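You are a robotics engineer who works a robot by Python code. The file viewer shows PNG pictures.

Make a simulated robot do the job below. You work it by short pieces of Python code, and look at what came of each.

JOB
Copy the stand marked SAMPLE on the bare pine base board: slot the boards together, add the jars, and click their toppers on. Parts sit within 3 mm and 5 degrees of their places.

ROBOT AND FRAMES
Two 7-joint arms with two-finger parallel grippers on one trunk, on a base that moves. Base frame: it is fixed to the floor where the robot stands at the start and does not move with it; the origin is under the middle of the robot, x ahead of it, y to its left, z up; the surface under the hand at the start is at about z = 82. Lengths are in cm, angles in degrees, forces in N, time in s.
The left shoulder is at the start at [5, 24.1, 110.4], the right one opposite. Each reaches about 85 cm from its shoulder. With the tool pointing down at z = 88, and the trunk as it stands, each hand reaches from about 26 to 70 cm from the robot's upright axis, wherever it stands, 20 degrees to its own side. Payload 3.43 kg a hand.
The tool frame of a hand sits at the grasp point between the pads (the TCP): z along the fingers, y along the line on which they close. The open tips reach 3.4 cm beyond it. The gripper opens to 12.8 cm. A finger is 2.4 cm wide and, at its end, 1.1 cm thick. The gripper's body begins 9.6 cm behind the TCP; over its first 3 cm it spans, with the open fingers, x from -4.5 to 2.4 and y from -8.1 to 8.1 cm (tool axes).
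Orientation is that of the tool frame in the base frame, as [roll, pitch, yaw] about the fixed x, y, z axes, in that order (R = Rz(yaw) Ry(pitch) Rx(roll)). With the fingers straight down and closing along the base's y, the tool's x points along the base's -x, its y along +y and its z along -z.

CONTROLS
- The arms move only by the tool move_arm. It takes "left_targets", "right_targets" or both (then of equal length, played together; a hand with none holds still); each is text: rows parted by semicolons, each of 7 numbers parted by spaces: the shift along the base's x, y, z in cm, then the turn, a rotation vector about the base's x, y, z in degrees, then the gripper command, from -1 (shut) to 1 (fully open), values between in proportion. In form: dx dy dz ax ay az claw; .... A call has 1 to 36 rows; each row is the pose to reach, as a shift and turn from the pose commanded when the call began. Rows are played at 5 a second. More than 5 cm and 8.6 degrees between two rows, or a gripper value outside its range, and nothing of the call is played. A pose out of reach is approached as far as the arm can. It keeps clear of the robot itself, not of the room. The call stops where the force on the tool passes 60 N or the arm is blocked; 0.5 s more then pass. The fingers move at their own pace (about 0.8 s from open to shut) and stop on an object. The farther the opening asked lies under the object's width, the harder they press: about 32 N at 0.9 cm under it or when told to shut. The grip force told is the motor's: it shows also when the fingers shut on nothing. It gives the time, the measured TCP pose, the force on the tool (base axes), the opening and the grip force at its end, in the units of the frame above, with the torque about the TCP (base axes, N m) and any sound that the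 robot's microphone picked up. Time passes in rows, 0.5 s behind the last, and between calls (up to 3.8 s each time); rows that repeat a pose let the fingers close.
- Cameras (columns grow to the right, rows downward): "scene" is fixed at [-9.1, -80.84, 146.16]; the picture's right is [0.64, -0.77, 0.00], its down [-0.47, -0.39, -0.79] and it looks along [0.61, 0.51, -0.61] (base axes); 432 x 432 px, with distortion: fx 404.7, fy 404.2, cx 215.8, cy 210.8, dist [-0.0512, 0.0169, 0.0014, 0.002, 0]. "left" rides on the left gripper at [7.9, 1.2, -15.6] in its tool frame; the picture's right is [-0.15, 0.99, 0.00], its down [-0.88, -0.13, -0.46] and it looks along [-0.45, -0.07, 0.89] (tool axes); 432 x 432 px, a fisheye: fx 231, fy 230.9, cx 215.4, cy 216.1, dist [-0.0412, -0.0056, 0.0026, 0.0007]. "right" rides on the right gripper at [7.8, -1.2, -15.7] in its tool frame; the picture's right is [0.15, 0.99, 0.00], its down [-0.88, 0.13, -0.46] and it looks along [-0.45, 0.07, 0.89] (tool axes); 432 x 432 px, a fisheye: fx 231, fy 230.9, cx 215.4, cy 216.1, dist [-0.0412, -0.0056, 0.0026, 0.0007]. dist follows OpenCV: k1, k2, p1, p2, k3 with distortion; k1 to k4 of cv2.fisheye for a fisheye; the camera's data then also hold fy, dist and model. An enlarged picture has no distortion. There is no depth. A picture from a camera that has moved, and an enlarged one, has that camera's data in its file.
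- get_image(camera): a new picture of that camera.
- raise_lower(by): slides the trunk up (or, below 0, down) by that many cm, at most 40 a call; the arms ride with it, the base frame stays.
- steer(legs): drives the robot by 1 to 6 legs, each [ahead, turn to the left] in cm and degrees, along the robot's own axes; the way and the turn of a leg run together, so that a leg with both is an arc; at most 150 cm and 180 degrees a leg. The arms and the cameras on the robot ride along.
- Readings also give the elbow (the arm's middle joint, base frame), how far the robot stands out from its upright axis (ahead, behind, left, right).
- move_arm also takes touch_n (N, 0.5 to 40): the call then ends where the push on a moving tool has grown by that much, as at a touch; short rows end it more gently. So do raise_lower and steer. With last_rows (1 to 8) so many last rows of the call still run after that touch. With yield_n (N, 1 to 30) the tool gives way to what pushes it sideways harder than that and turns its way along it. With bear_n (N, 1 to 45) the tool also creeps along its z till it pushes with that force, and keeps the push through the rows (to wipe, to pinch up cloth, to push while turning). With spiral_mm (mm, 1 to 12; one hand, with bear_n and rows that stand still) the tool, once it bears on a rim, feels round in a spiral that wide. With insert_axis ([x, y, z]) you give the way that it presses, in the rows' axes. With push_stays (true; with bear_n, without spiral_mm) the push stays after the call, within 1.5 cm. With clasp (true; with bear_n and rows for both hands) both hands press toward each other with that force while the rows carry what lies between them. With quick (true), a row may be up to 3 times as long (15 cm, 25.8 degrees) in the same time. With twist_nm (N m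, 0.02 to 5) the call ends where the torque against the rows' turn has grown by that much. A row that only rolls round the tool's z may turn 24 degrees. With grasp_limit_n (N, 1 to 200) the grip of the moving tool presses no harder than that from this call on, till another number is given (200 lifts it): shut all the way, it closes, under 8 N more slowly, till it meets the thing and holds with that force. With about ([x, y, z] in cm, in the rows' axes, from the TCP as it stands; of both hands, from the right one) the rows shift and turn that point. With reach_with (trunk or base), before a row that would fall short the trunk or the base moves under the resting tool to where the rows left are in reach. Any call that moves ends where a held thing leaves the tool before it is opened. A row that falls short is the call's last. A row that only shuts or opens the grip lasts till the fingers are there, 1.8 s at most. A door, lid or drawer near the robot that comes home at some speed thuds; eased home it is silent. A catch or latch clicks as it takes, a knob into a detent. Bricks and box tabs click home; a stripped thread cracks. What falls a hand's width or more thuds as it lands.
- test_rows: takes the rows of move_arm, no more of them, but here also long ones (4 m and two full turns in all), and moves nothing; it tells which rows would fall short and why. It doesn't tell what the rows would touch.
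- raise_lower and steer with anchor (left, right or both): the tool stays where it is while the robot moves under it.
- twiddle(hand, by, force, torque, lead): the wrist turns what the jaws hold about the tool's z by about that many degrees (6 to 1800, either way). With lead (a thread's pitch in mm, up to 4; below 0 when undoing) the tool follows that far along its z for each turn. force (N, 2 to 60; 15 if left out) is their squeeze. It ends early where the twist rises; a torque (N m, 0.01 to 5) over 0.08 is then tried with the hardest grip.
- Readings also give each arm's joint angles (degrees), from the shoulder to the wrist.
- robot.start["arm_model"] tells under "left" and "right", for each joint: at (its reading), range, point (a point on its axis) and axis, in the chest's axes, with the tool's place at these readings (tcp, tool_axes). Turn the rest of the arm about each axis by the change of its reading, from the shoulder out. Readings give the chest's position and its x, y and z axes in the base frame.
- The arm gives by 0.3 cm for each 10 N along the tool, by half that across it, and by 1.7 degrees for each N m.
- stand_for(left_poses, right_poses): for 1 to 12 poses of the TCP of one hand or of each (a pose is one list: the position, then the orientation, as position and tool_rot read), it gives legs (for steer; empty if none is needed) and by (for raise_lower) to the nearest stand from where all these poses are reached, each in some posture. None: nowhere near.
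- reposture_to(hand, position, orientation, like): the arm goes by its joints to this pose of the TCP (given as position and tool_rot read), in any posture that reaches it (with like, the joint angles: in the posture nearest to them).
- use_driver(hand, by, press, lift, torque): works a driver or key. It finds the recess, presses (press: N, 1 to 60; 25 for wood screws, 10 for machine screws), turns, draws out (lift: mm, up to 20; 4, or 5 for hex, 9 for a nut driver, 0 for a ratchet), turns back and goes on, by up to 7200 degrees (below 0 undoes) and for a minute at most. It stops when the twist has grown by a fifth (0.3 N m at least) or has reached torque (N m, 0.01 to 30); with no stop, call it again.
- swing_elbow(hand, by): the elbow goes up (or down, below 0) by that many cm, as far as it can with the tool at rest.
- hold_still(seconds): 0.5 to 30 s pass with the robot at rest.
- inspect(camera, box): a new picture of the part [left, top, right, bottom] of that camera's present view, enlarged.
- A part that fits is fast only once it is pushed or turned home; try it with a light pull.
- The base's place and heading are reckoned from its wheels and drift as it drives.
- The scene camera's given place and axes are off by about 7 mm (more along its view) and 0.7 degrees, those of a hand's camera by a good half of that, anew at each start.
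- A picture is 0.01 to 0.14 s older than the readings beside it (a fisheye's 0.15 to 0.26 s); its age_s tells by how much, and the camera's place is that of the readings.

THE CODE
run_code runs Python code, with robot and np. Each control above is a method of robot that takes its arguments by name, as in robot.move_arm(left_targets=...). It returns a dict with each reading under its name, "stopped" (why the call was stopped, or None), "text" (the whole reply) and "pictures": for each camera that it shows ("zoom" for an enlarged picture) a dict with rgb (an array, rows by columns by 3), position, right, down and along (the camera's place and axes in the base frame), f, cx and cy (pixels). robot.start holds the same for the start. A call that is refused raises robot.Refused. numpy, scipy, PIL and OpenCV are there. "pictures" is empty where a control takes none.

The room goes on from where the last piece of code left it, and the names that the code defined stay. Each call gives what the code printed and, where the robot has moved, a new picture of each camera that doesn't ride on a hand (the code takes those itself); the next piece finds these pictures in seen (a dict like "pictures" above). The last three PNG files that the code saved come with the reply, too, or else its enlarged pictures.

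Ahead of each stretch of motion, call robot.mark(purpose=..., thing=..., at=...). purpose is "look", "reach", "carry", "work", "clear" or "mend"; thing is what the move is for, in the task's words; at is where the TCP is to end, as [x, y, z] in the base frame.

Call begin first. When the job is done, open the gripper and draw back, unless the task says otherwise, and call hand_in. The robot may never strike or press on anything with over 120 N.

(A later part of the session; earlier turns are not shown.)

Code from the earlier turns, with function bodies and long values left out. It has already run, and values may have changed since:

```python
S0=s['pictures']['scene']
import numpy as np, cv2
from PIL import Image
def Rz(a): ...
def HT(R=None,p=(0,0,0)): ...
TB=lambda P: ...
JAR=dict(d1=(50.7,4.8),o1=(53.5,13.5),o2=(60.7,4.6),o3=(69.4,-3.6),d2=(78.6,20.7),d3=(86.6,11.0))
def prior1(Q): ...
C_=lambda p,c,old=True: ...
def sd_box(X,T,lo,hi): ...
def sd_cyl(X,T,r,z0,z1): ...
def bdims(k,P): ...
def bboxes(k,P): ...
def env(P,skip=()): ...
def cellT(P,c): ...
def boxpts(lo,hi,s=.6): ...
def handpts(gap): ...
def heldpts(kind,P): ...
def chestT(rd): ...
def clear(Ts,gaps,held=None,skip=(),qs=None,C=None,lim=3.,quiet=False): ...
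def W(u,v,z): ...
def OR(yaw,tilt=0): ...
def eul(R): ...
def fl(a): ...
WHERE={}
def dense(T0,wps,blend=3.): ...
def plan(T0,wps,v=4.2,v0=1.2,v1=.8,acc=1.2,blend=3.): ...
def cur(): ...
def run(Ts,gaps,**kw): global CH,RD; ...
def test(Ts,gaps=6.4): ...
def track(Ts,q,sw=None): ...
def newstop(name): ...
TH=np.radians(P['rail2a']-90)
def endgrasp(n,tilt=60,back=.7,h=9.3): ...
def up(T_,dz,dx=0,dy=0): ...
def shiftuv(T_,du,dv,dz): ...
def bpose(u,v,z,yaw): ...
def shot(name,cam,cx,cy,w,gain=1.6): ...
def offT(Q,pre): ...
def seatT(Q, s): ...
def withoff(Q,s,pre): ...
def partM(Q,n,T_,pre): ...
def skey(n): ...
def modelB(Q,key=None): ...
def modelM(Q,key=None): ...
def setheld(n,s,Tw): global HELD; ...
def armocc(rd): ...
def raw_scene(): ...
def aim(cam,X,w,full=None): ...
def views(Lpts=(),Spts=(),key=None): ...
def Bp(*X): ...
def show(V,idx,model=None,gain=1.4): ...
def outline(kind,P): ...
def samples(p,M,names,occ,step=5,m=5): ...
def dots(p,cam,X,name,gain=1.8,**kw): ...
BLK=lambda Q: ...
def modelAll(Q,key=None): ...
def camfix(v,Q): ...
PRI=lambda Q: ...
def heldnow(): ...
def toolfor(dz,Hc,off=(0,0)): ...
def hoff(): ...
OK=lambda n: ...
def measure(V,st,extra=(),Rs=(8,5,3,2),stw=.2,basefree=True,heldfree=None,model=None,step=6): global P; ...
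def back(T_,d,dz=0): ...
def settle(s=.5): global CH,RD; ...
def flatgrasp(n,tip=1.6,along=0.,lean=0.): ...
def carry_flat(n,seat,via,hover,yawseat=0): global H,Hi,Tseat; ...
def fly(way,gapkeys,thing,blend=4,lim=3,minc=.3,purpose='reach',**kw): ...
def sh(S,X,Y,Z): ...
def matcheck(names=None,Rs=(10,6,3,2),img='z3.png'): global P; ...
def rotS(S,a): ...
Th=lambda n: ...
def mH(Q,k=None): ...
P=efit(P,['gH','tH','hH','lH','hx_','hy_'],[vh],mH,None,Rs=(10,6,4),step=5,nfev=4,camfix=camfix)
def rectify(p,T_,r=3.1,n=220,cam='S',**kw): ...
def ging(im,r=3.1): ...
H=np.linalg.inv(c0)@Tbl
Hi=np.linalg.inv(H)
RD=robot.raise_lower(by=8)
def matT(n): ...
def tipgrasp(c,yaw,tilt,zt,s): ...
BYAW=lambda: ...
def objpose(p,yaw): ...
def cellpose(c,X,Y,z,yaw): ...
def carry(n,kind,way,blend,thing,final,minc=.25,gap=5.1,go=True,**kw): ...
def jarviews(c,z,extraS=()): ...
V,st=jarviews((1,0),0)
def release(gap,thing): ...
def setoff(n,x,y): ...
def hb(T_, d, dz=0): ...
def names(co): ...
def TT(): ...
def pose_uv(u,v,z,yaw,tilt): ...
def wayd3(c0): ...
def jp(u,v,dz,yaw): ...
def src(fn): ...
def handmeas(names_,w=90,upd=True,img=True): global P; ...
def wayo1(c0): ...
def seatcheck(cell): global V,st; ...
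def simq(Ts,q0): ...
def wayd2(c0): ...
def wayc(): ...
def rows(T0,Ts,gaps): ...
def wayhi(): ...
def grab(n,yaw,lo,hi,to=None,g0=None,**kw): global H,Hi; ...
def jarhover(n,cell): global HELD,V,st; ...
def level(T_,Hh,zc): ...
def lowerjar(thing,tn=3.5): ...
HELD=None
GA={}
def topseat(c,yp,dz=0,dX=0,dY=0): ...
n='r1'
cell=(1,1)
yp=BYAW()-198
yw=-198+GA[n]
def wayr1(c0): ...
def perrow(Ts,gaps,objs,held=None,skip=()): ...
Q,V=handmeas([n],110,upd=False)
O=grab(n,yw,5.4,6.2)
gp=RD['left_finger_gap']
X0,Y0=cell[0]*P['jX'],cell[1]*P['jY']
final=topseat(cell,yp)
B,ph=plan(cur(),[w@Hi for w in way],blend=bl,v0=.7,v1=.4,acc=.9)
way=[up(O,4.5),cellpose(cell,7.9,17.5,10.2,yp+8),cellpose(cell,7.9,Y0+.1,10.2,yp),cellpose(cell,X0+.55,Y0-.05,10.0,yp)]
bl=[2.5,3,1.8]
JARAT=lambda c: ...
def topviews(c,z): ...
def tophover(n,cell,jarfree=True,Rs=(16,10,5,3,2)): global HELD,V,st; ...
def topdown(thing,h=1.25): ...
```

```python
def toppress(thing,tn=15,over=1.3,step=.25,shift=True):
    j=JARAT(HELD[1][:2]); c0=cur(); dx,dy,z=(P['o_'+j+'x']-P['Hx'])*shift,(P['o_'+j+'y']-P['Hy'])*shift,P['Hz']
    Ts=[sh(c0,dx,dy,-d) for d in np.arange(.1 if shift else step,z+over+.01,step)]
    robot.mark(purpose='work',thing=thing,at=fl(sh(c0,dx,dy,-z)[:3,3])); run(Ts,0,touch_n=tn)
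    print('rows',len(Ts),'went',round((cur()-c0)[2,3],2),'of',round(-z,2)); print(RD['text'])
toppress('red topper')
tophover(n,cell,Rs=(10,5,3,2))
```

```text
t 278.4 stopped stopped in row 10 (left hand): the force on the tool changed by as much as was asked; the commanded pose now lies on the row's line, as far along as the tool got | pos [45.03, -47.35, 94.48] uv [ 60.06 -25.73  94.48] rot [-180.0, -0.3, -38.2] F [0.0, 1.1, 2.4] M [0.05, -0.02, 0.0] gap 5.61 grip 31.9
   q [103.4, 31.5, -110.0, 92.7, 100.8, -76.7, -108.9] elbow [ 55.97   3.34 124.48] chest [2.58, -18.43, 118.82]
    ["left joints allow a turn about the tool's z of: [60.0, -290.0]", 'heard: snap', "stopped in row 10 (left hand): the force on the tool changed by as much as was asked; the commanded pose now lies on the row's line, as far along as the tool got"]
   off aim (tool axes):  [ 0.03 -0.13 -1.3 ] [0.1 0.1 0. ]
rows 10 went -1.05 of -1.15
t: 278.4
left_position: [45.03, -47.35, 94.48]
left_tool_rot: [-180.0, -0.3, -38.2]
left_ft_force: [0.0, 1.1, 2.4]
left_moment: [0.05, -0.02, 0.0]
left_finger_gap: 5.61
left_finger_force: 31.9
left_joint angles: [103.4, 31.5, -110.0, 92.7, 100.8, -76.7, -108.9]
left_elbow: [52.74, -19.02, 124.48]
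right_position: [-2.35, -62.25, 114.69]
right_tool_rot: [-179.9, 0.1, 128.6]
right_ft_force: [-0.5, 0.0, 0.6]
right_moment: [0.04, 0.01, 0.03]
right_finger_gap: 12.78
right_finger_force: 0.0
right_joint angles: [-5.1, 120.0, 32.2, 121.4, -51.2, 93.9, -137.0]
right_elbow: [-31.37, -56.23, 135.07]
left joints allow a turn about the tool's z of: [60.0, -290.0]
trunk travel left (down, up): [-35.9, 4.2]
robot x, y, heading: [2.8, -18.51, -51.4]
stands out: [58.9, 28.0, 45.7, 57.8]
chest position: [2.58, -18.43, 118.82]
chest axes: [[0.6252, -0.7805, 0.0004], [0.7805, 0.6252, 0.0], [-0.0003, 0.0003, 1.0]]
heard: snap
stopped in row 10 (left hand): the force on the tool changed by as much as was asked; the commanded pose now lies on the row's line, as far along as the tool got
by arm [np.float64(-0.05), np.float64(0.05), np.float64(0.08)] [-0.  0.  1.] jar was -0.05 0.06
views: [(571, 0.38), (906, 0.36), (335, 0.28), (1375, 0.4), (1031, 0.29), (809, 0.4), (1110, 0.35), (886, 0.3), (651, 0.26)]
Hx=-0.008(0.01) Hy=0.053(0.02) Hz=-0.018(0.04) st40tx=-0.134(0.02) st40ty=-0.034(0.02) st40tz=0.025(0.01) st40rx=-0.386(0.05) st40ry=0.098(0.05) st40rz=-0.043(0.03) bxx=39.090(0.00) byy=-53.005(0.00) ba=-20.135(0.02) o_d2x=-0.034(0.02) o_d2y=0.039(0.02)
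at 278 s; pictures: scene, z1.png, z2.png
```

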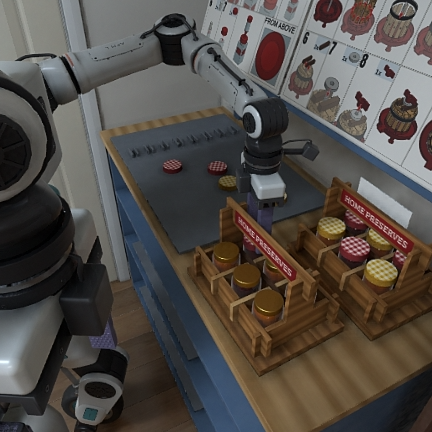

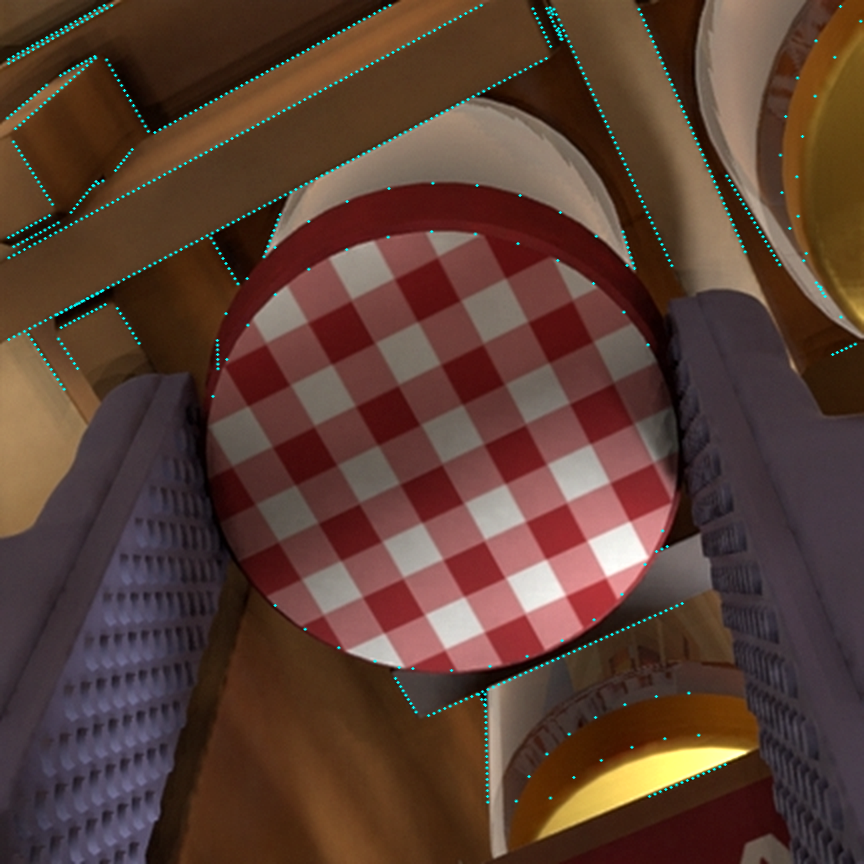

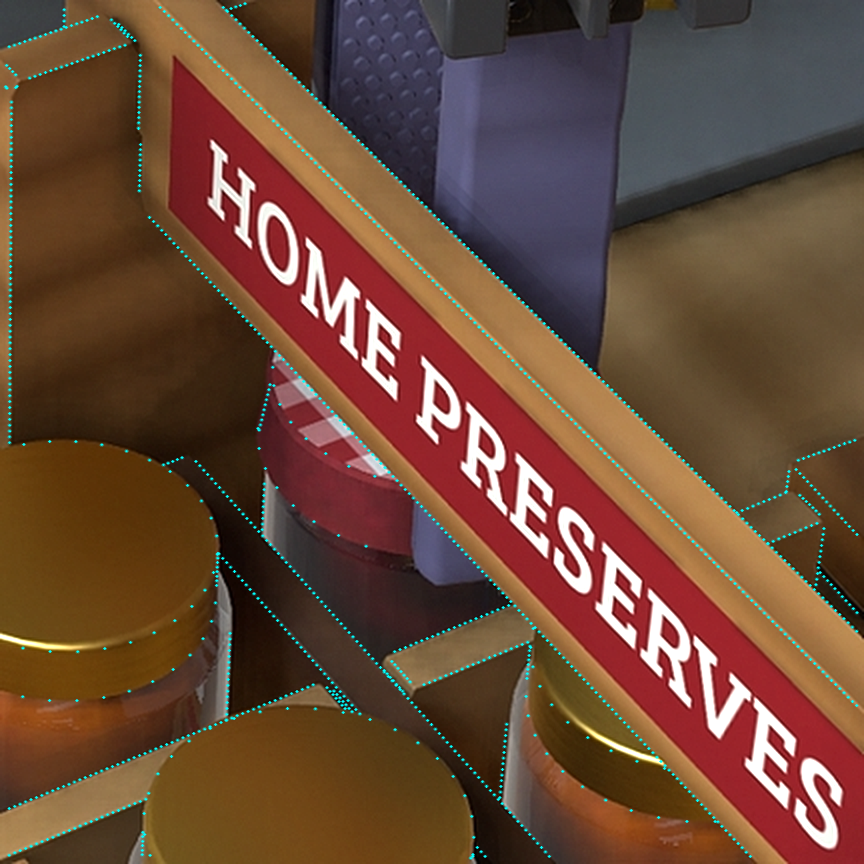

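```python
def pulltest(thing,dz=.7):
    global C_SEAT
    C_SEAT=cur(); T1=up(C_SEAT,dz)
    robot.mark(purpose='work',thing=thing,at=fl(T1[:3,3])); run([up(C_SEAT,dz*.5),T1,T1,T1,T1],0)
    print({k:v for k,v in RD.items() if 'mean' in k or k=='heard'}, 'rose',round((cur()-C_SEAT)[2,3],2))
    return RD
pulltest('red topper'); print([l for l in RD['text'].split('\n') if 'force' in l or 'heard' in l])
X,Y=cell[0]*P['jX'],cell[1]*P['jY']
p=aim('scene',Bp(X,Y,8),72,S0); Image.fromarray(np.clip(np.array(Image.fromarray(p['rgb']).resize((864,864),Image.LANCZOS))*1.5,0,255).astype(np.uint8)).save('z1.png')
```

```text
t 279.5 stopped None | pos [45.06, -47.27, 94.9] uv [ 60.06 -25.65  94.9 ] rot [179.9, -0.2, -38.2] F [-0.6, 0.2, -3.4] M [-0.02, 0.0, -0.05] gap 5.61 grip 32.0
   q [103.7, 31.7, -109.6, 92.9, 101.1, -77.3, -109.1] elbow [ 55.96   3.32 124.38] chest [2.62, -18.47, 118.83]
    ["left joints allow a turn about the tool's z of: [60.0, -290.0]"]
   off aim (tool axes):  [-0.03 -0.08  0.28] [-0.1 -0.1 -0. ]
{'left_mean force': [-0.41, 0.56, -2.77], 'right_mean force': [-0.42, 0.14, 0.1]} rose 0.42
['left_ft_force: [-0.6, 0.2, -3.4]', 'left_mean force: [-0.41, 0.56, -2.77]', 'left_finger_force: 32.0', 'right_ft_force: [1.0, 0.0, -0.5]', 'right_mean force: [-0.42, 0.14, 0.1]', 'right_finger_force: 0.0']
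at 280 s; pictures: scene, z1.png
```

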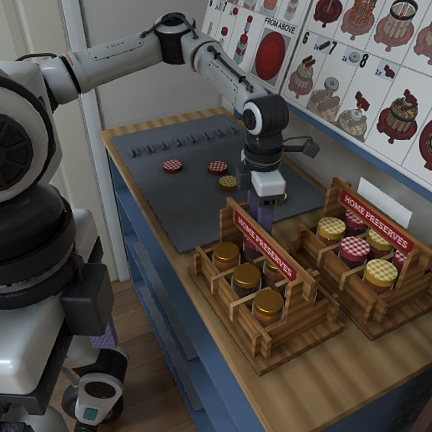

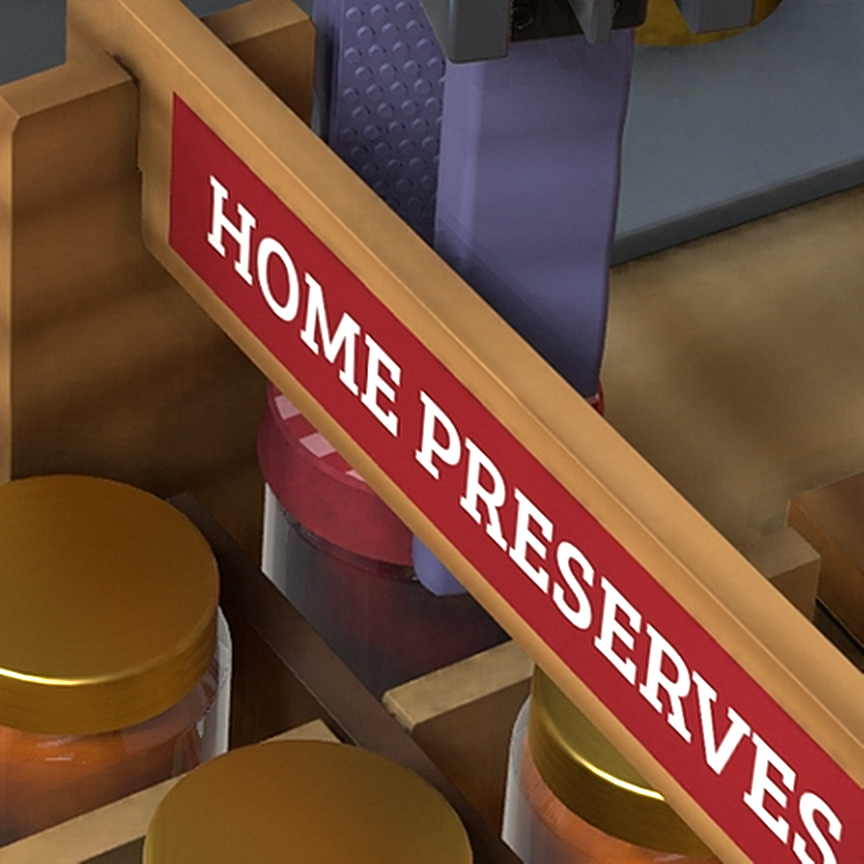

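```python
def setback(thing):
    c0=cur(); j=JARAT(HELD[1][:2]); d=np.linalg.inv(TB(P))[:3,:3]@(c0-C_SEAT)[:3,3]
    dx,dy,z=-(P['Hx']+d[0]),-(P['Hy']+d[1]),d[2]
    dx,dy=[a if abs(a)>.06 else 0. for a in (dx,dy)]
    robot.mark(purpose='work',thing=thing,at=fl(sh(c0,dx,dy,-z)[:3,3]))
    run([sh(c0,dx,dy,-z*.5),sh(c0,dx,dy,-z-.05),sh(c0,dx,dy,-z-.25)],0)
    print('shifted',round(dx,2),round(dy,2),'dz vs seat',round((cur()-C_SEAT)[2,3],2))
setback('red topper')
tophover(n,cell,Rs=(10,5,3,2))
```

```text
t 280.3 stopped None | pos [44.95, -47.61, 94.41] uv [ 60.09 -26.    94.41] rot [179.9, -0.3, -38.2] F [1.3, 0.0, 0.5] M [0.07, -0.08, 0.02] gap 5.61 grip 32.2
   q [103.1, 31.4, -109.7, 92.6, 100.6, -76.8, -108.9] elbow [ 55.96   3.07 124.26] chest [2.61, -18.45, 118.84]
    ["left joints allow a turn about the tool's z of: [60.0, -290.0]"]
   off aim (tool axes):  [ 0.08  0.2  -0.18] [-0.   0.1  0. ]
shifted 0.0 -0.14 dz vs seat -0.07
by arm [np.float64(-0.04), np.float64(-0.22), np.float64(0.01)] [-0.  0.  1.] jar was -0.03 0.04
views: [(611, 0.36), (908, 0.28), (329, 0.28), (1386, 0.39), (1034, 0.31), (814, 0.39), (1107, 0.35), (877, 0.3), (650, 0.26)]
Hx=0.015(0.01) Hy=-0.084(0.02) Hz=-0.017(0.04) st41tx=-0.220(0.02) st41ty=-0.100(0.02) st41tz=-0.131(0.01) st41rx=-0.193(0.05) st41ry=0.206(0.05) st41rz=-0.032(0.03) bxx=39.090(0.00) byy=-53.006(0.00) ba=-20.133(0.02) o_d2x=-0.016(0.02) o_d2y=-0.075(0.03)
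at 280 s; pictures: scene, z1.png, z2.png
```

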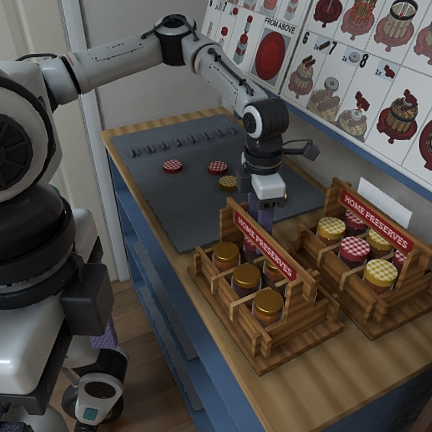

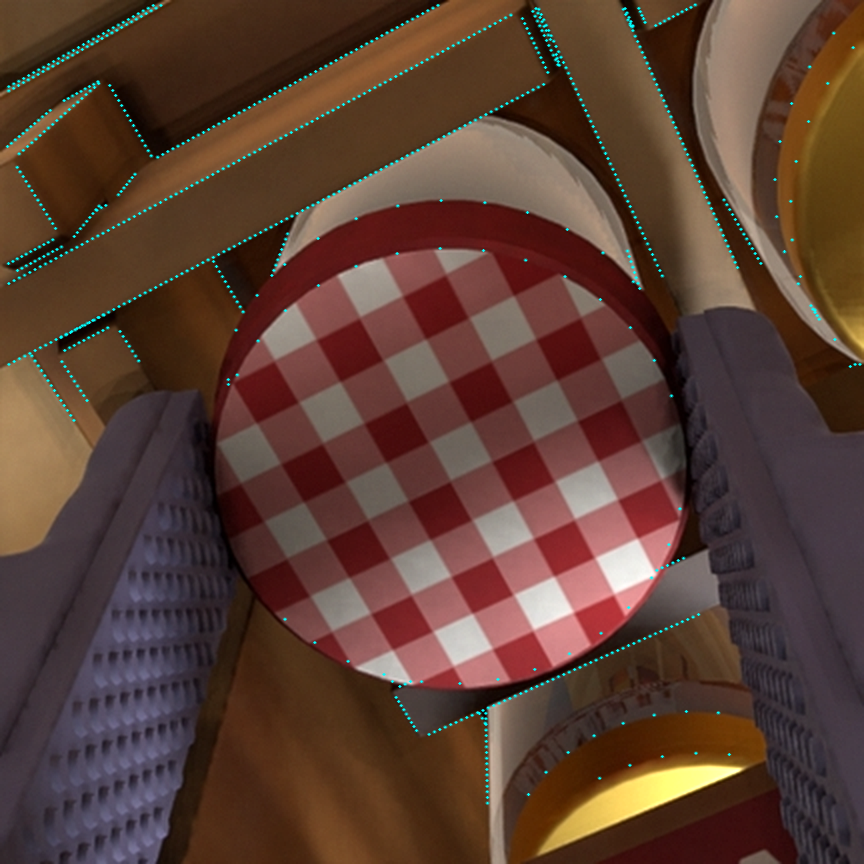

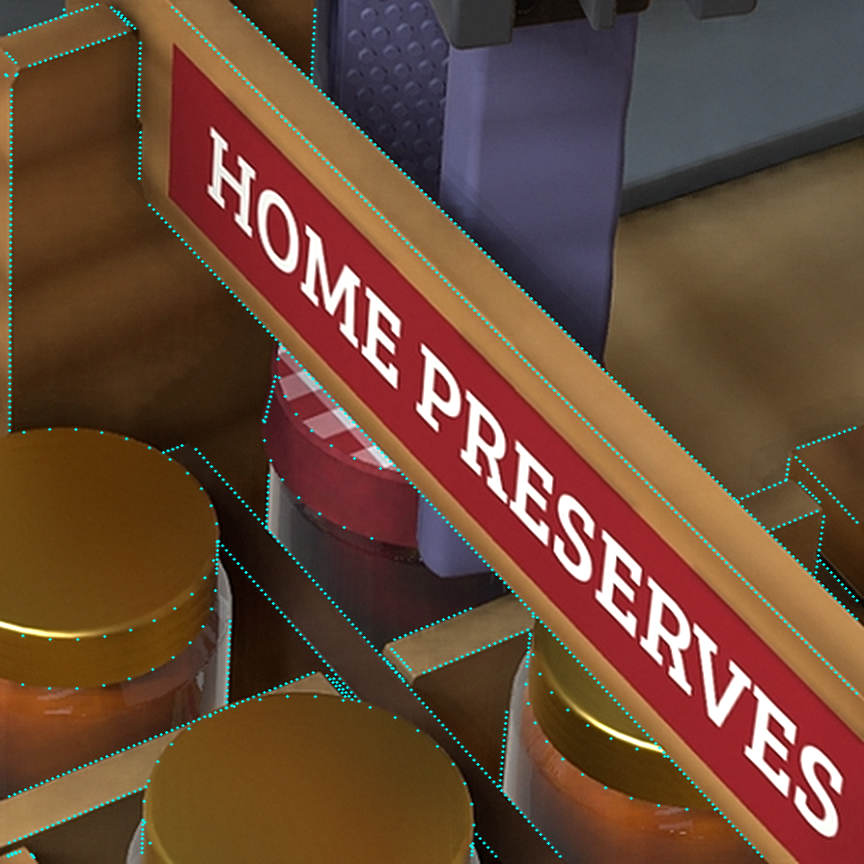

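```python
def topdone(n,cell):
    global HELD
    j=JARAT(cell); x,y=(P['Hx']+P['o_'+j+'x'])/2,(P['Hy']+P['o_'+j+'y'])/2
    WHERE[n]=tuple(cell); HELD=None; setoff(n,x,y); setoff(j,x,y)
topdone(n,cell); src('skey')
n='r3'; cell=(1,-1); yp=BYAW()-162; yw=-162+GA[n]
G=tipgrasp(matT(n)[:3,3],yw,0,.35,0)
def wayr3(c0): return [sh(c0,.35,0,2.4),sh(c0,3.8,.8,3.2),rotS(sh(c0,4.6,9,3.0),6),up(G,4.5),G]
gk=[6.3,6.3,6.3,6.6,7.4,7.4]; bl=[1.2,2.2,4,2.5]
c0=cur(); A,ph=plan(c0,wayr3(c0),blend=bl,v0=1.,v1=.5,acc=1.1); print(len(A)); cl=clear(A,np.interp(ph,range(6),gk),lim=3); r_=test(A)
pr=perrow(A,np.interp(ph,range(6),gk),['end2','sign']); perrow(A,np.interp(ph,range(6),gk),['r1','o3']);
```

```text
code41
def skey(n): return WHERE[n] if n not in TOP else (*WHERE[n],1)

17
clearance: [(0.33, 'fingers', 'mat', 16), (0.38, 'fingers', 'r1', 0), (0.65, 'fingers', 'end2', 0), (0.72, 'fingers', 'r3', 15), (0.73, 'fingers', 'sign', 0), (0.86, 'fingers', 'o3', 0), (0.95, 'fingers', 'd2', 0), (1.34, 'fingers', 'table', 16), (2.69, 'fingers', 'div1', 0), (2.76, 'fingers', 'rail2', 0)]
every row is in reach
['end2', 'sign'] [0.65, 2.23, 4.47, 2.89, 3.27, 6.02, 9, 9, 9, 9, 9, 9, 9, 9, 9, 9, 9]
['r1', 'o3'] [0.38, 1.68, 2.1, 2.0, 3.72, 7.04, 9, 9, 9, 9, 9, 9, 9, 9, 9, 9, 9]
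at 280 s; pictures: scene
```

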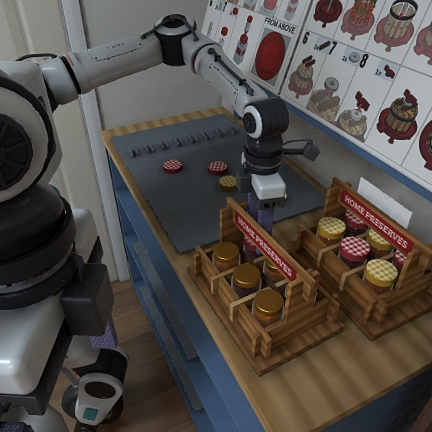

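```python
release(6.3,'red topper')
fly(wayr3(cur()),gk,'red topper',blend=bl,lim=1.,minc=.2); settle()
def topcheck(n):
    global Q,V
    print('off',(np.linalg.inv(G)@cur())[:3,3])
    Q,V=handmeas([n],120,upd=False); P[n+'x'],P[n+'y']=Q[n+'x'],Q[n+'y']
    a=np.linalg.inv(cur())@[Q[n+'x'],Q[n+'y'],P['zm'],1]; print('topper in hand',a)
    im=rectify(V[0]['p'],HT(Rz(np.degrees(TH)),(P[n+'x'],P[n+'y'],P['zm']+P['hTo'])),cam='L'); print('gingham',ging(im),GA.get(n))
    return a
topcheck(n);
```

```text
t 281.3 stopped None | pos [44.93, -47.47, 94.24] uv [ 60.02 -25.88  94.24] rot [-180.0, -0.3, -38.2] F [0.3, 0.9, 0.9] M [-0.03, -0.01, 0.01] gap 6.3 grip 0.0
   q [103.0, 31.3, -109.7, 92.7, 100.5, -76.8, -108.8] elbow [ 55.91   2.97 124.29] chest [2.6, -18.46, 118.83]
    ["left joints allow a turn about the tool's z of: [60.0, -290.0]"]
   off aim (tool axes):  [-0.1  -0.1   0.17] [ 0.1  0.  -0. ]
17 rows
clearance: [(0.24, 'fingers', 'r1', 0), (0.33, 'fingers', 'mat', 16), (0.58, 'fingers', 'end2', 0), (0.66, 'fingers', 'sign', 0), (0.71, 'fingers', 'o3', 0), (0.72, 'fingers', 'r3', 15), (0.86, 'fingers', 'd2', 0)]
every row is in reach
t 285.2 stopped None | pos [62.56, -3.78, 86.83] uv [58.97 21.22 86.83] rot [179.9, 0.2, 5.1] F [-0.2, -0.2, -0.6] M [0.01, 0.0, 0.0] gap 7.29 grip 0.1
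   q [113.0, 111.5, -121.4, 107.7, 79.2, -83.3, -124.5] elbow [ 31.75  33.25 114.16] chest [2.67, -18.41, 119.04]
    ["left joints allow a turn about the tool's z of: [40.0, -300.0]"]
   off aim (tool axes):  [-0.02 -0.01 -0.13] [-0.1  -0.2   0.15]
settled by [-0.02 -0.01  0.  ] [ 0.  0. -0.] F [-0.3, 0.4, -0.5]
off [-0.04 -0.   -0.13]
views: [(59, 0.24)]
r3x=62.617(0.02) r3y=-3.946(0.02)
r3 uv [59.09 21.09] moved [ 0.1  -0.13]
topper in hand [0.08 0.16 3.88 1.  ]
gingham 10.0 10.5
at 286 s; pictures: scene, z1.png
```

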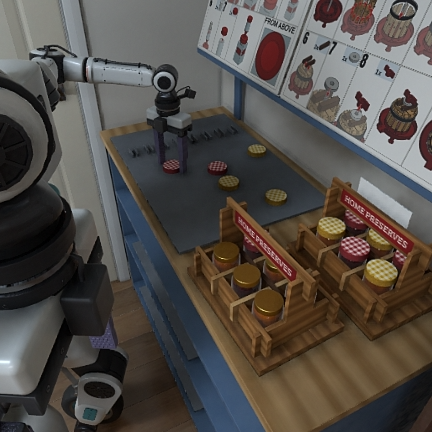

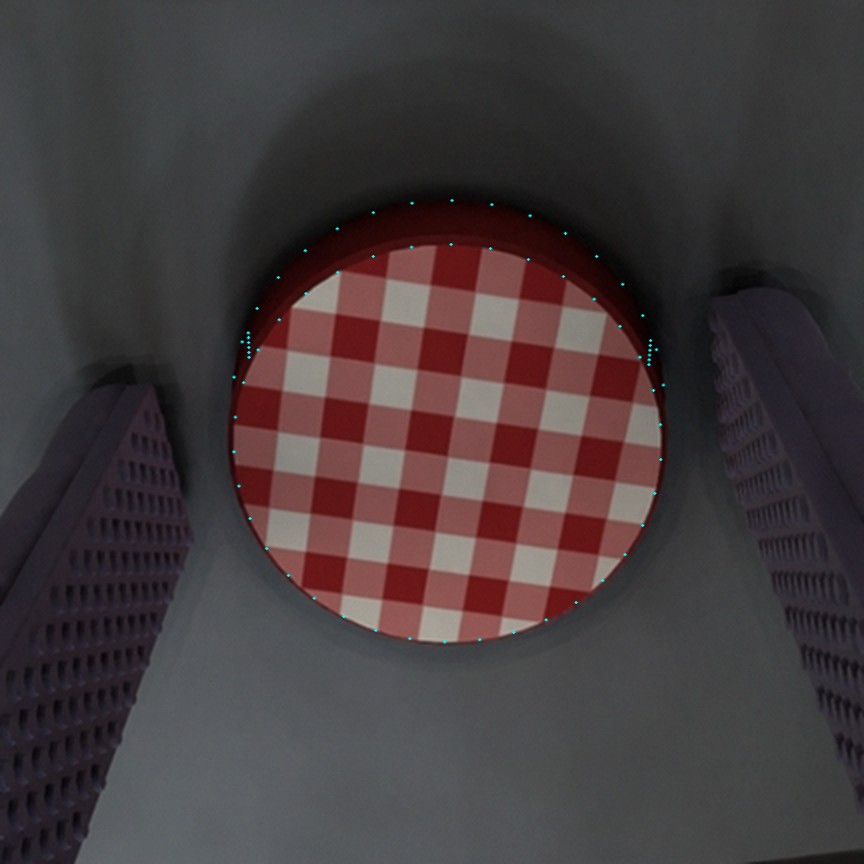

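```python
robot.mark(purpose='reach',thing='red topper',at=fl(cur()[:3,3]))
O=grab(n,yw,5.4,6.0,to=cur()@HT(None,(.05,.13,.1)),g0=6.6); gp=RD['left_finger_gap']
X0,Y0=cell[0]*P['jX'],cell[1]*P['jY']; final=topseat(cell,yp)
way=[up(O,4.5),cellpose(cell,7.9,19,10.3,yp),cellpose(cell,7.9,8.5,10.3,yp),cellpose(cell,X0+1.4,Y0+1.5,10.2,yp),cellpose(cell,X0+.55,Y0+.05,10.0,yp)]; bl=[2.5,4,3,1]
B,ph=plan(cur(),[w@Hi for w in way],blend=bl,v0=.7,v1=.4,acc=.9); perrow(B,gp,['end2','sign','end1','r1'],held=('top',H),skip=[n]);
carry(n,'top',way,bl,'red topper',final,gap=gp)
tophover(n,cell)
```

```text
t 286.8 stopped None | pos [62.62, -3.82, 86.61] uv [59.04 21.21 86.61] rot [179.9, 0.2, 5.1] F [0.7, -0.3, -0.2] M [0.02, 0.0, 0.0] gap 5.62 grip 31.7
   q [112.9, 111.1, -121.7, 107.5, 79.3, -83.0, -124.3] elbow [ 32.01  33.27 114.23] chest [2.68, -18.41, 119.04]
    ["left joints allow a turn about the tool's z of: [40.0, -300.0]"]
   off aim (tool axes):  [ 0.03 -0.09  0.12] [ 0.  0. -0.]
part in hand [-0.   -0.    3.66] centred by -0.12037340361724365
['end2', 'sign', 'end1', 'r1'] [9, 9, 9, 9, 9, 9, 9, 9, 9, 9, 6.95, 4.5, 2.21, 1.94, 1.92, 2.12, 2.48, 1.99, 1.33, 0.52]
20 rows
clearance: [(0.52, 'held', 'end1', 18), (0.92, 'fingers', 'end1', 18), (1.0, 'held', 'sign', 18), (1.21, 'fingers', 'sign', 18), (1.92, 'held', 'r1', 13), (2.1, 'held', 'd1', 18), (2.12, 'fingers', 'r1', 14), (2.17, 'held', 'end2', 12), (2.31, 'held', 'o3', 16), (2.34, 'fingers', 'd1', 18)]
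at the seat clearance: [(0.33, 'fingers', 'o3', 0), (0.46, 'fingers', 'end1', 0), (0.56, 'fingers', 'sign', 0), (0.61, 'fingers', 'd1', 0), (1.12, 'fingers', 'div2', 0), (1.37, 'fingers', 'spine', 0), (1.38, 'fingers', 'rail2', 0)]
every row is in reach
t 291.3 stopped None | pos [40.48, -61.35, 97.32] uv [ 61.41 -40.39  97.32] rot [-179.8, -0.2, -2.1] F [-0.2, 1.1, -0.2] M [0.01, 0.01, 0.04] gap 5.62 grip 32.1
   q [99.2, 2.6, -105.0, 52.5, 106.2, -84.5, -82.9] elbow [ 52.35 -11.81 123.44] chest [2.68, -18.4, 119.02]
    ["left joints allow a turn about the tool's z of: [90.0, -260.0]"]
   off aim (tool axes):  [-0.07  0.09  0.03] [ 0.3   0.4  -0.19]
settled by [-0.01 -0.01  0.01] [-0.  -0.1  0. ] F [-0.7, -0.2, -0.1]
by arm [np.float64(0.52), np.float64(-0.04), np.float64(3.04)] [-0.   -0.01  1.  ] jar was -0.08 0.04
views: [(561, 0.45), (1074, 0.44), (1390, 0.42), (609, 0.43), (1583, 0.32), (1034, 0.32), (1115, 0.38), (871, 0.27), (654, 0.31)]
Hx=0.513(0.02) Hy=0.002(0.02) Hz=3.155(0.04) st42tx=-0.057(0.03) st42ty=-0.084(0.02) st42tz=0.096(0.01) st42rx=-0.019(0.05) st42ry=-0.060(0.06) st42rz=-0.180(0.03) bxx=39.089(0.00) byy=-53.004(0.00) ba=-20.148(0.02) o_d1x=-0.070(0.03) o_d1y=0.048(0.02)
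at 292 s; pictures: scene, z1.png, z2.png
```

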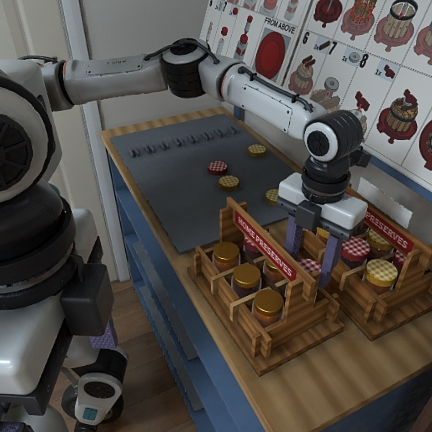

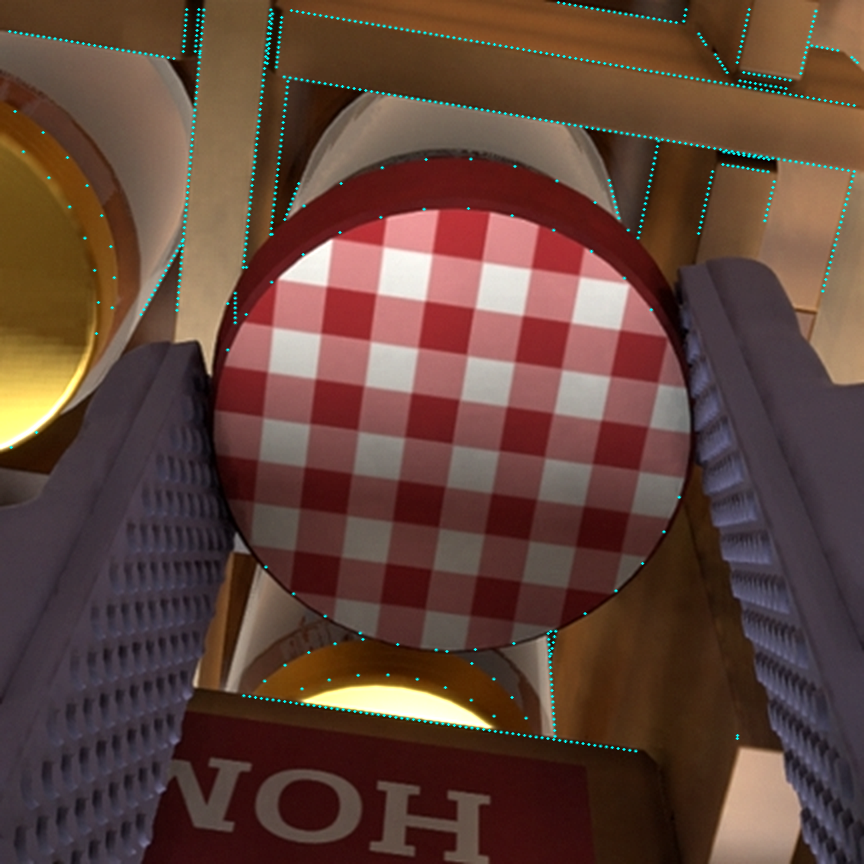

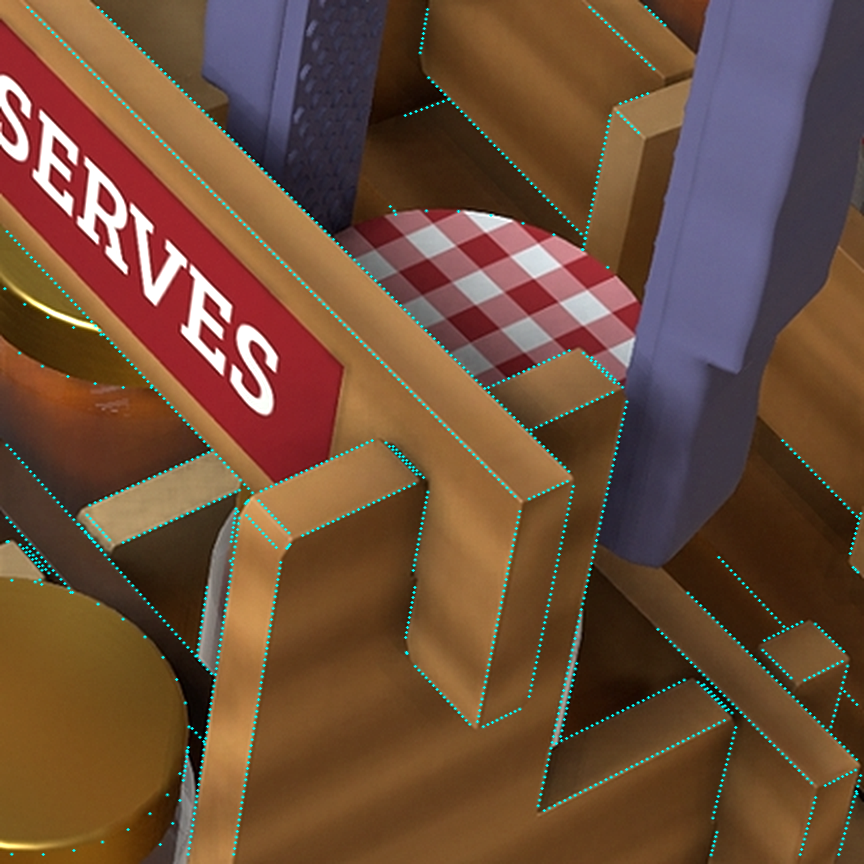

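```python
def toppress(thing,tn=15,over=1.4,step=.25):
    j=JARAT(HELD[1][:2]); c0=cur(); dx,dy,z=(P['o_'+j+'x']-P['Hx']),(P['o_'+j+'y']-P['Hy']),P['Hz']
    dx,dy=dx*.7,dy*.7
    Ts=[sh(c0,dx,dy,-d) for d in np.arange(.1,z+over+.01,step)]
    robot.mark(purpose='work',thing=thing,at=fl(sh(c0,dx,dy,-z)[:3,3])); run(Ts,0,touch_n=tn)
    print('rows',len(Ts),'went',round((cur()-c0)[2,3],2),'of',round(-z,2)); return 'snap' in RD['text']
def misal():
    j=JARAT(HELD[1][:2]); e=np.hypot(P['o_'+j+'x']-P['Hx'],P['o_'+j+'y']-P['Hy']); print('misalignment',round(e,3)); return e
topdown('red topper',h=1.3)
tophover(n,cell,Rs=(10,5,3,2))
if misal()<.2:
    print('SNAP',toppress('red topper'))
    tophover(n,cell,Rs=(10,5,3,2))
```

```text
clearance: [(0.29, 'held', 'end1', 1), (0.3, 'fingers', 'end1', 2), (0.57, 'fingers', 'sign', 1), (0.82, 'fingers', 'o3', 2)]
t 292.6 stopped None | pos [40.0, -61.09, 95.43] uv [ 60.86 -40.34  95.43] rot [-179.8, -0.2, -2.1] F [0.8, 0.1, 0.0] M [0.0, 0.0, -0.01] gap 5.62 grip 32.2
   q [98.2, 2.7, -106.8, 54.1, 106.4, -82.0, -81.8] elbow [ 52.31 -11.96 123.15] chest [2.68, -18.41, 119.05]
    ["left joints allow a turn about the tool's z of: [90.0, -260.0]"]
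   off aim (tool axes):  [ 0.06 -0.03  0.05] [ 0.   0.1 -0. ]
settled by [0.   0.02 0.01] [-0.  -0.1  0. ] F [-0.2, -0.1, 0.0]
by arm [np.float64(-0.02), np.float64(0.06), np.float64(1.15)] [-0.   -0.01  1.  ] jar was -0.07 0.05
views: [(601, 0.44), (1027, 0.34), (1289, 0.36), (545, 0.43), (1480, 0.3), (1037, 0.31), (1110, 0.4), (872, 0.31), (654, 0.31)]
Hx=-0.008(0.02) Hy=0.019(0.02) Hz=1.230(0.05) st43tx=-0.059(0.03) st43ty=0.058(0.02) st43tz=0.031(0.01) st43rx=-0.194(0.04) st43ry=-0.144(0.06) st43rz=-0.324(0.03) bxx=39.090(0.00) byy=-53.001(0.00) ba=-20.144(0.02) o_d1x=-0.068(0.03) o_d1y=0.047(0.02)
misalignment 0.066
t 295.8 stopped stopped in row 11 (left hand): the force on the tool changed by as much as was asked; the commanded pose now lies on the row's line, as far along as the tool got | pos [39.96, -61.05, 94.18] uv [ 60.81 -40.32  94.18] rot [179.8, 0.0, -2.1] F [-0.4, 0.5, 2.6] M [-0.01, 0.03, -0.02] gap 5.62 grip 32.3
   q [96.7, 3.2, -106.5, 54.9, 104.9, -80.7, -81.2] elbow [ 52.64 -11.76 122.35] chest [2.66, -18.38, 119.04]
    ["left joints allow a turn about the tool's z of: [90.0, -260.0]", 'heard: snap', "stopped in row 11 (left hand): the force on the tool changed by as much as was asked; the commanded pose now lies on the row's line, as far along as the tool got"]
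   off aim (tool axes):  [-0.    0.01 -1.34] [-0.4 -0.1  0. ]
rows 11 went -1.26 of -1.23
SNAP True
by arm [np.float64(-0.06), np.float64(0.04), np.float64(-0.11)] [-0.  0.  1.] jar was -0.07 0.05
views: [(661, 0.42), (990, 0.37), (1255, 0.37), (521, 0.49), (1422, 0.28), (1014, 0.32), (1100, 0.41), (871, 0.31), (655, 0.29)]
Hx=-0.082(0.02) Hy=0.030(0.01) Hz=-0.021(0.06) st44tx=0.008(0.02) st44ty=-0.081(0.02) st44tz=0.020(0.01) st44rx=-0.082(0.04) st44ry=-0.250(0.06) st44rz=-0.294(0.03) bxx=39.090(0.00) byy=-53.001(0.00) ba=-20.140(0.01) o_d1x=-0.070(0.03) o_d1y=0.070(0.02)
at 296 s; pictures: scene, z1.png, z2.png
```

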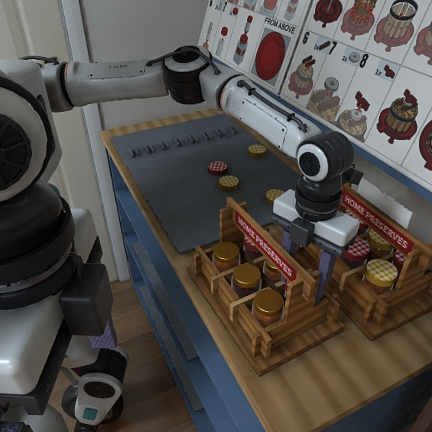

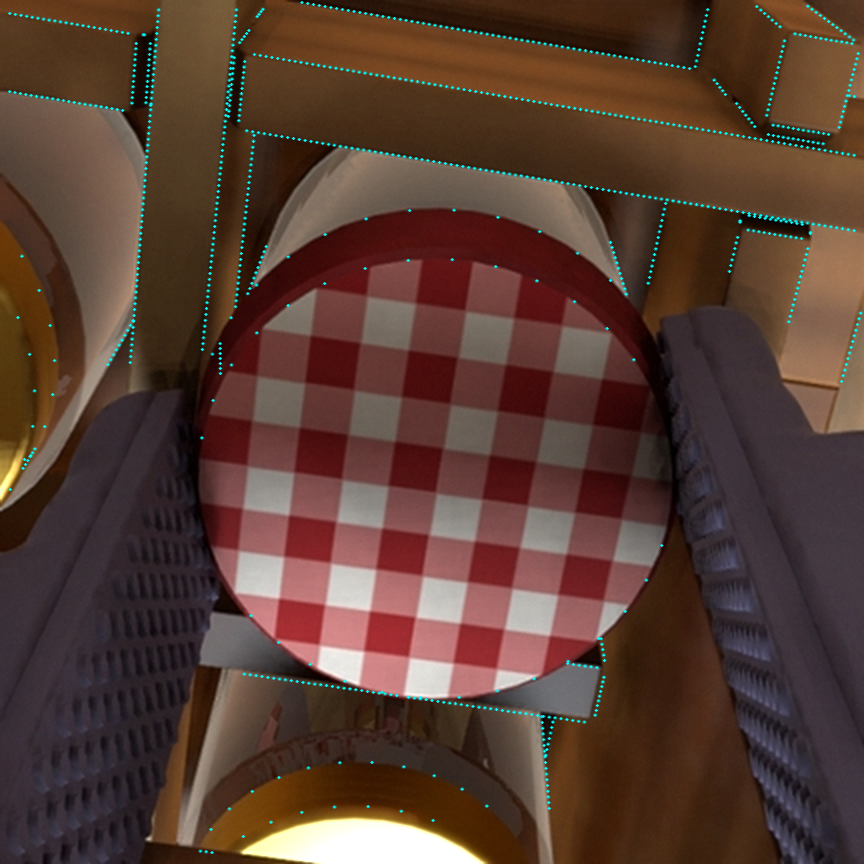

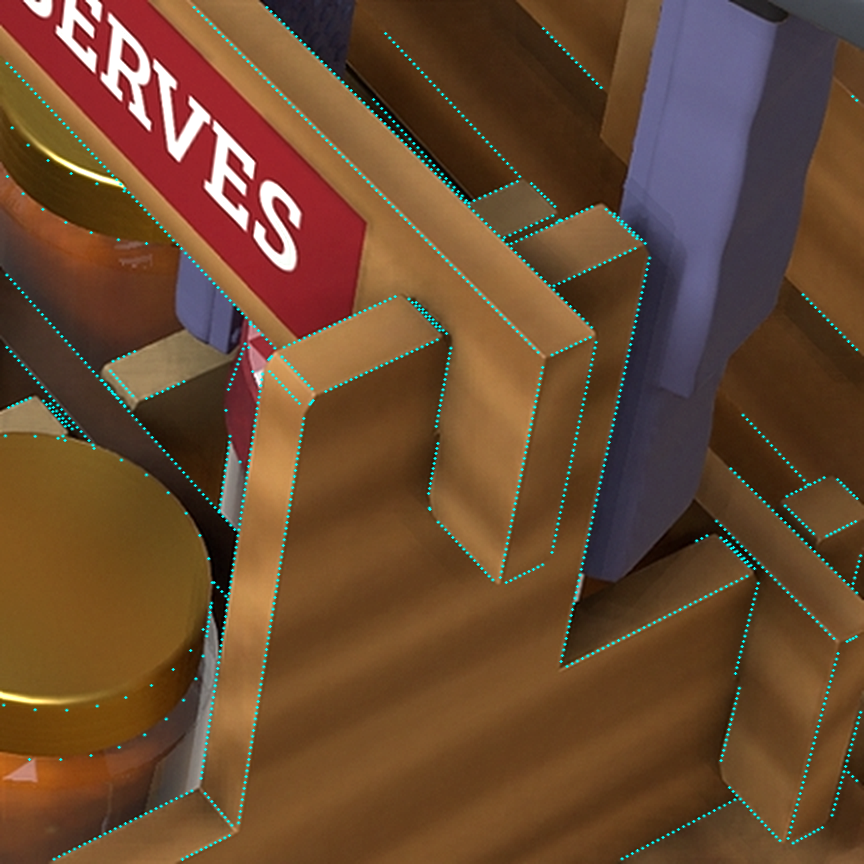

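```python
def setback(thing,tx=0.,ty=0.):
    c0=cur(); d=np.linalg.inv(TB(P))[:3,:3]@(c0-C_SEAT)[:3,3]
    dx,dy,z=tx-(P['Hx']+d[0]*.5),ty-(P['Hy']+d[1]*.5),d[2]
    dx,dy=[a*.8 if abs(a)>.06 else 0. for a in (dx,dy)]
    robot.mark(purpose='work',thing=thing,at=fl(sh(c0,dx,dy,-z)[:3,3]))
    run([sh(c0,dx,dy,-z*.5),sh(c0,dx,dy,-z-.05),sh(c0,dx,dy,-z-.2)],0)
    print('shifted',round(dx,2),round(dy,2),'dz vs seat',round((cur()-C_SEAT)[2,3],2))
def pullandset(thing,**kw):
    pulltest(thing); f=RD['left_mean force'][2]
    if f<-1.6: setback(thing,**kw); return True
    return False
print('FAST',pullandset('red topper',ty=-.04))
tophover(n,cell,Rs=(10,5,3,2))
```

```text
t 296.8 stopped None | pos [39.99, -61.18, 94.77] uv [ 60.89 -40.43  94.77] rot [179.9, 0.1, -2.1] F [0.0, -0.4, -2.8] M [-0.01, 0.0, 0.04] gap 5.62 grip 32.5
   q [97.1, 3.1, -106.1, 54.8, 105.1, -81.3, -81.2] elbow [ 52.66 -11.8  122.47] chest [2.69, -18.42, 119.05]
    ["left joints allow a turn about the tool's z of: [90.0, -260.0]"]
   off aim (tool axes):  [0.03 0.13 0.11] [ 0.1 -0.1 -0. ]
{'left_mean force': [0.33, -0.16, -2.39], 'right_mean force': [0.03, -0.18, -0.55]} rose 0.59
t 297.6 stopped None | pos [40.08, -61.11, 94.17] uv [ 60.95 -40.33  94.17] rot [179.8, 0.0, -2.1] F [-0.4, 0.8, 3.9] M [0.01, 0.02, -0.03] gap 5.62 grip 31.7
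   q [96.5, 3.1, -106.2, 54.7, 104.6, -80.9, -81.2] elbow [ 52.55 -11.45 122.29] chest [2.66, -18.37, 119.07]
    ["left joints allow a turn about the tool's z of: [90.0, -260.0]"]
   off aim (tool axes):  [ 0.09 -0.07 -0.19] [-0.1  0.1  0. ]
shifted 0.0 0.0 dz vs seat -0.01
FAST True
by arm [np.float64(0.07), np.float64(0.03), np.float64(-0.12)] [-0.  0.  1.] jar was -0.07 0.07
views: [(594, 0.46), (968, 0.38), (1215, 0.38), (521, 0.51), (1418, 0.31), (1019, 0.31), (1098, 0.41), (871, 0.31), (654, 0.3)]
Hx=0.082(0.03) Hy=0.189(0.02) Hz=-0.259(0.08) st45tx=-0.060(0.03) st45ty=-0.151(0.02) st45tz=0.120(0.01) st45rx=-0.138(0.04) st45ry=-0.235(0.06) st45rz=-0.199(0.03) bxx=39.090(0.00) byy=-53.002(0.00) ba=-20.141(0.01) o_d1x=-0.077(0.09) o_d1y=0.013(0.06)
at 298 s; pictures: scene, z1.png, z2.png
```

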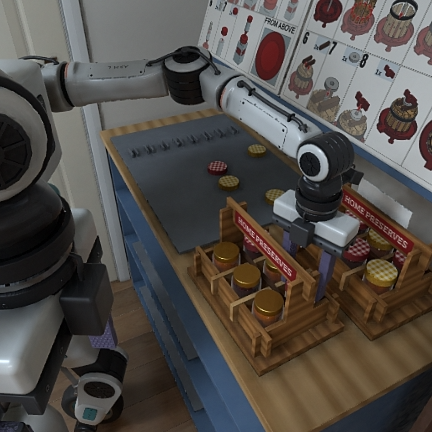

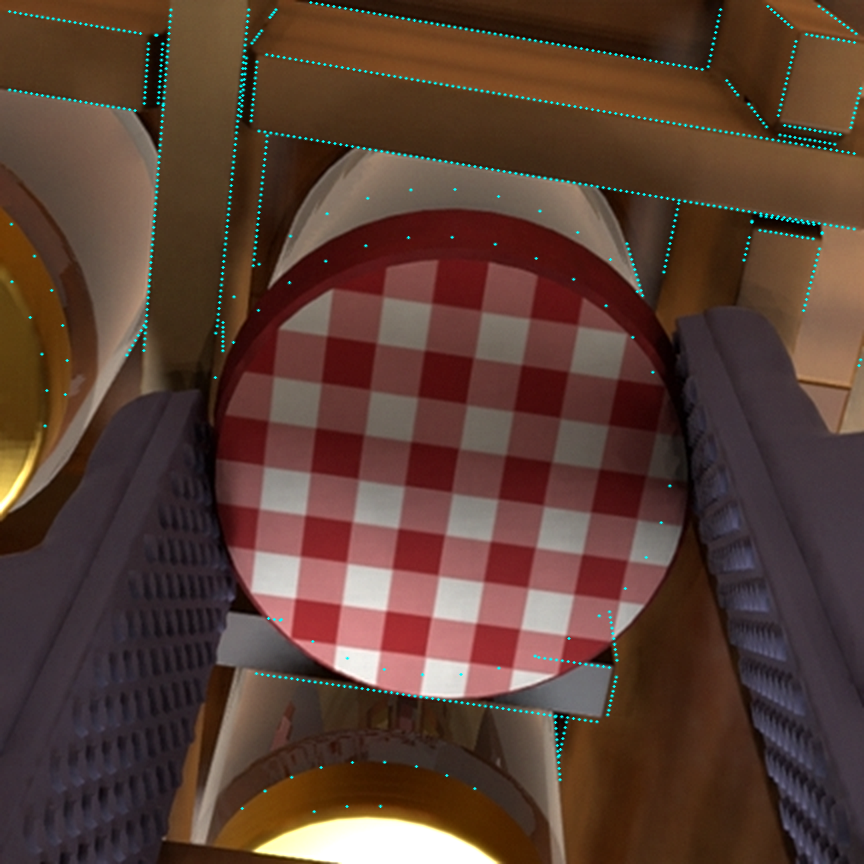

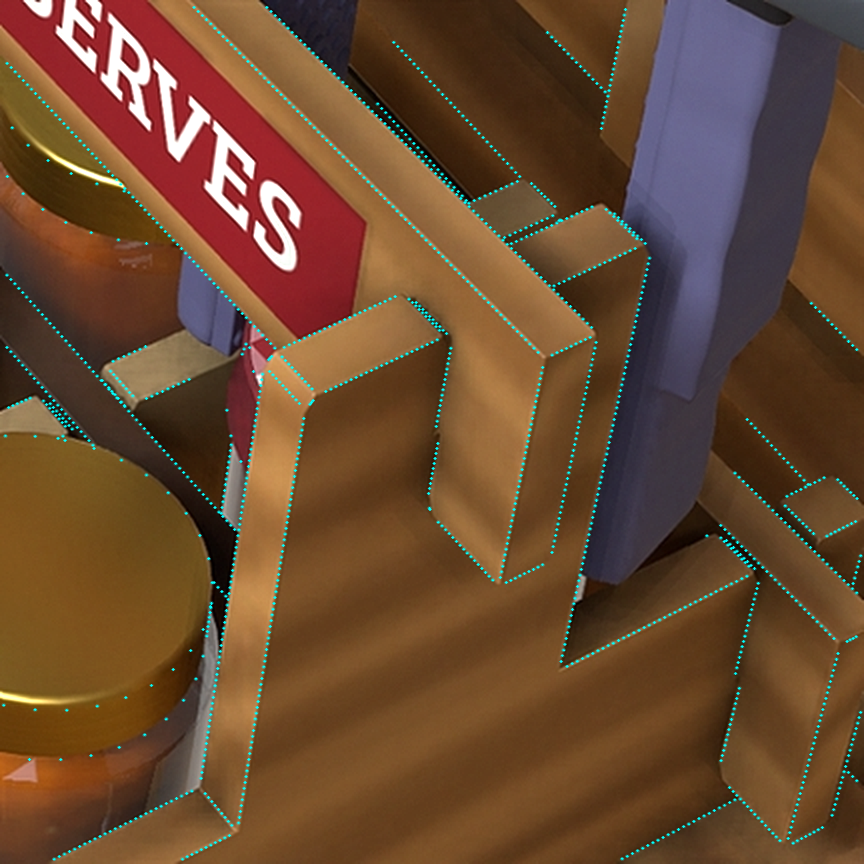

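```python
def refit(x,y,z,Rs=(8,5,3,2),jar=None):
    j=JARAT(HELD[1][:2]); P['Hx'],P['Hy'],P['Hz']=x,y,z
    if jar is not None: P['o_'+j+'x'],P['o_'+j+'y']=jar
    measure(V,st,extra=['o_'+j+'x','o_'+j+'y'],Rs=Rs,heldfree=['Hx','Hy','Hz'],step=4); show(V,[0,len(V)-4])
refit(-.05,-.02,0,jar=(-.05,-.02))
```

```text
views: [(628, 0.42), (987, 0.36), (1232, 0.38), (523, 0.5), (1419, 0.3), (1022, 0.3), (1098, 0.41), (870, 0.31), (654, 0.3)]
Hx=-0.079(0.02) Hy=-0.020(0.01) Hz=-0.015(0.06) st45tx=-0.066(0.03) st45ty=-0.150(0.02) st45tz=0.121(0.01) st45rx=-0.137(0.04) st45ry=-0.222(0.06) st45rz=-0.194(0.03) bxx=39.090(0.00) byy=-53.002(0.00) ba=-20.141(0.01) o_d1x=-0.065(0.03) o_d1y=0.022(0.02)
at 298 s; pictures: z1.png, z2.png
```

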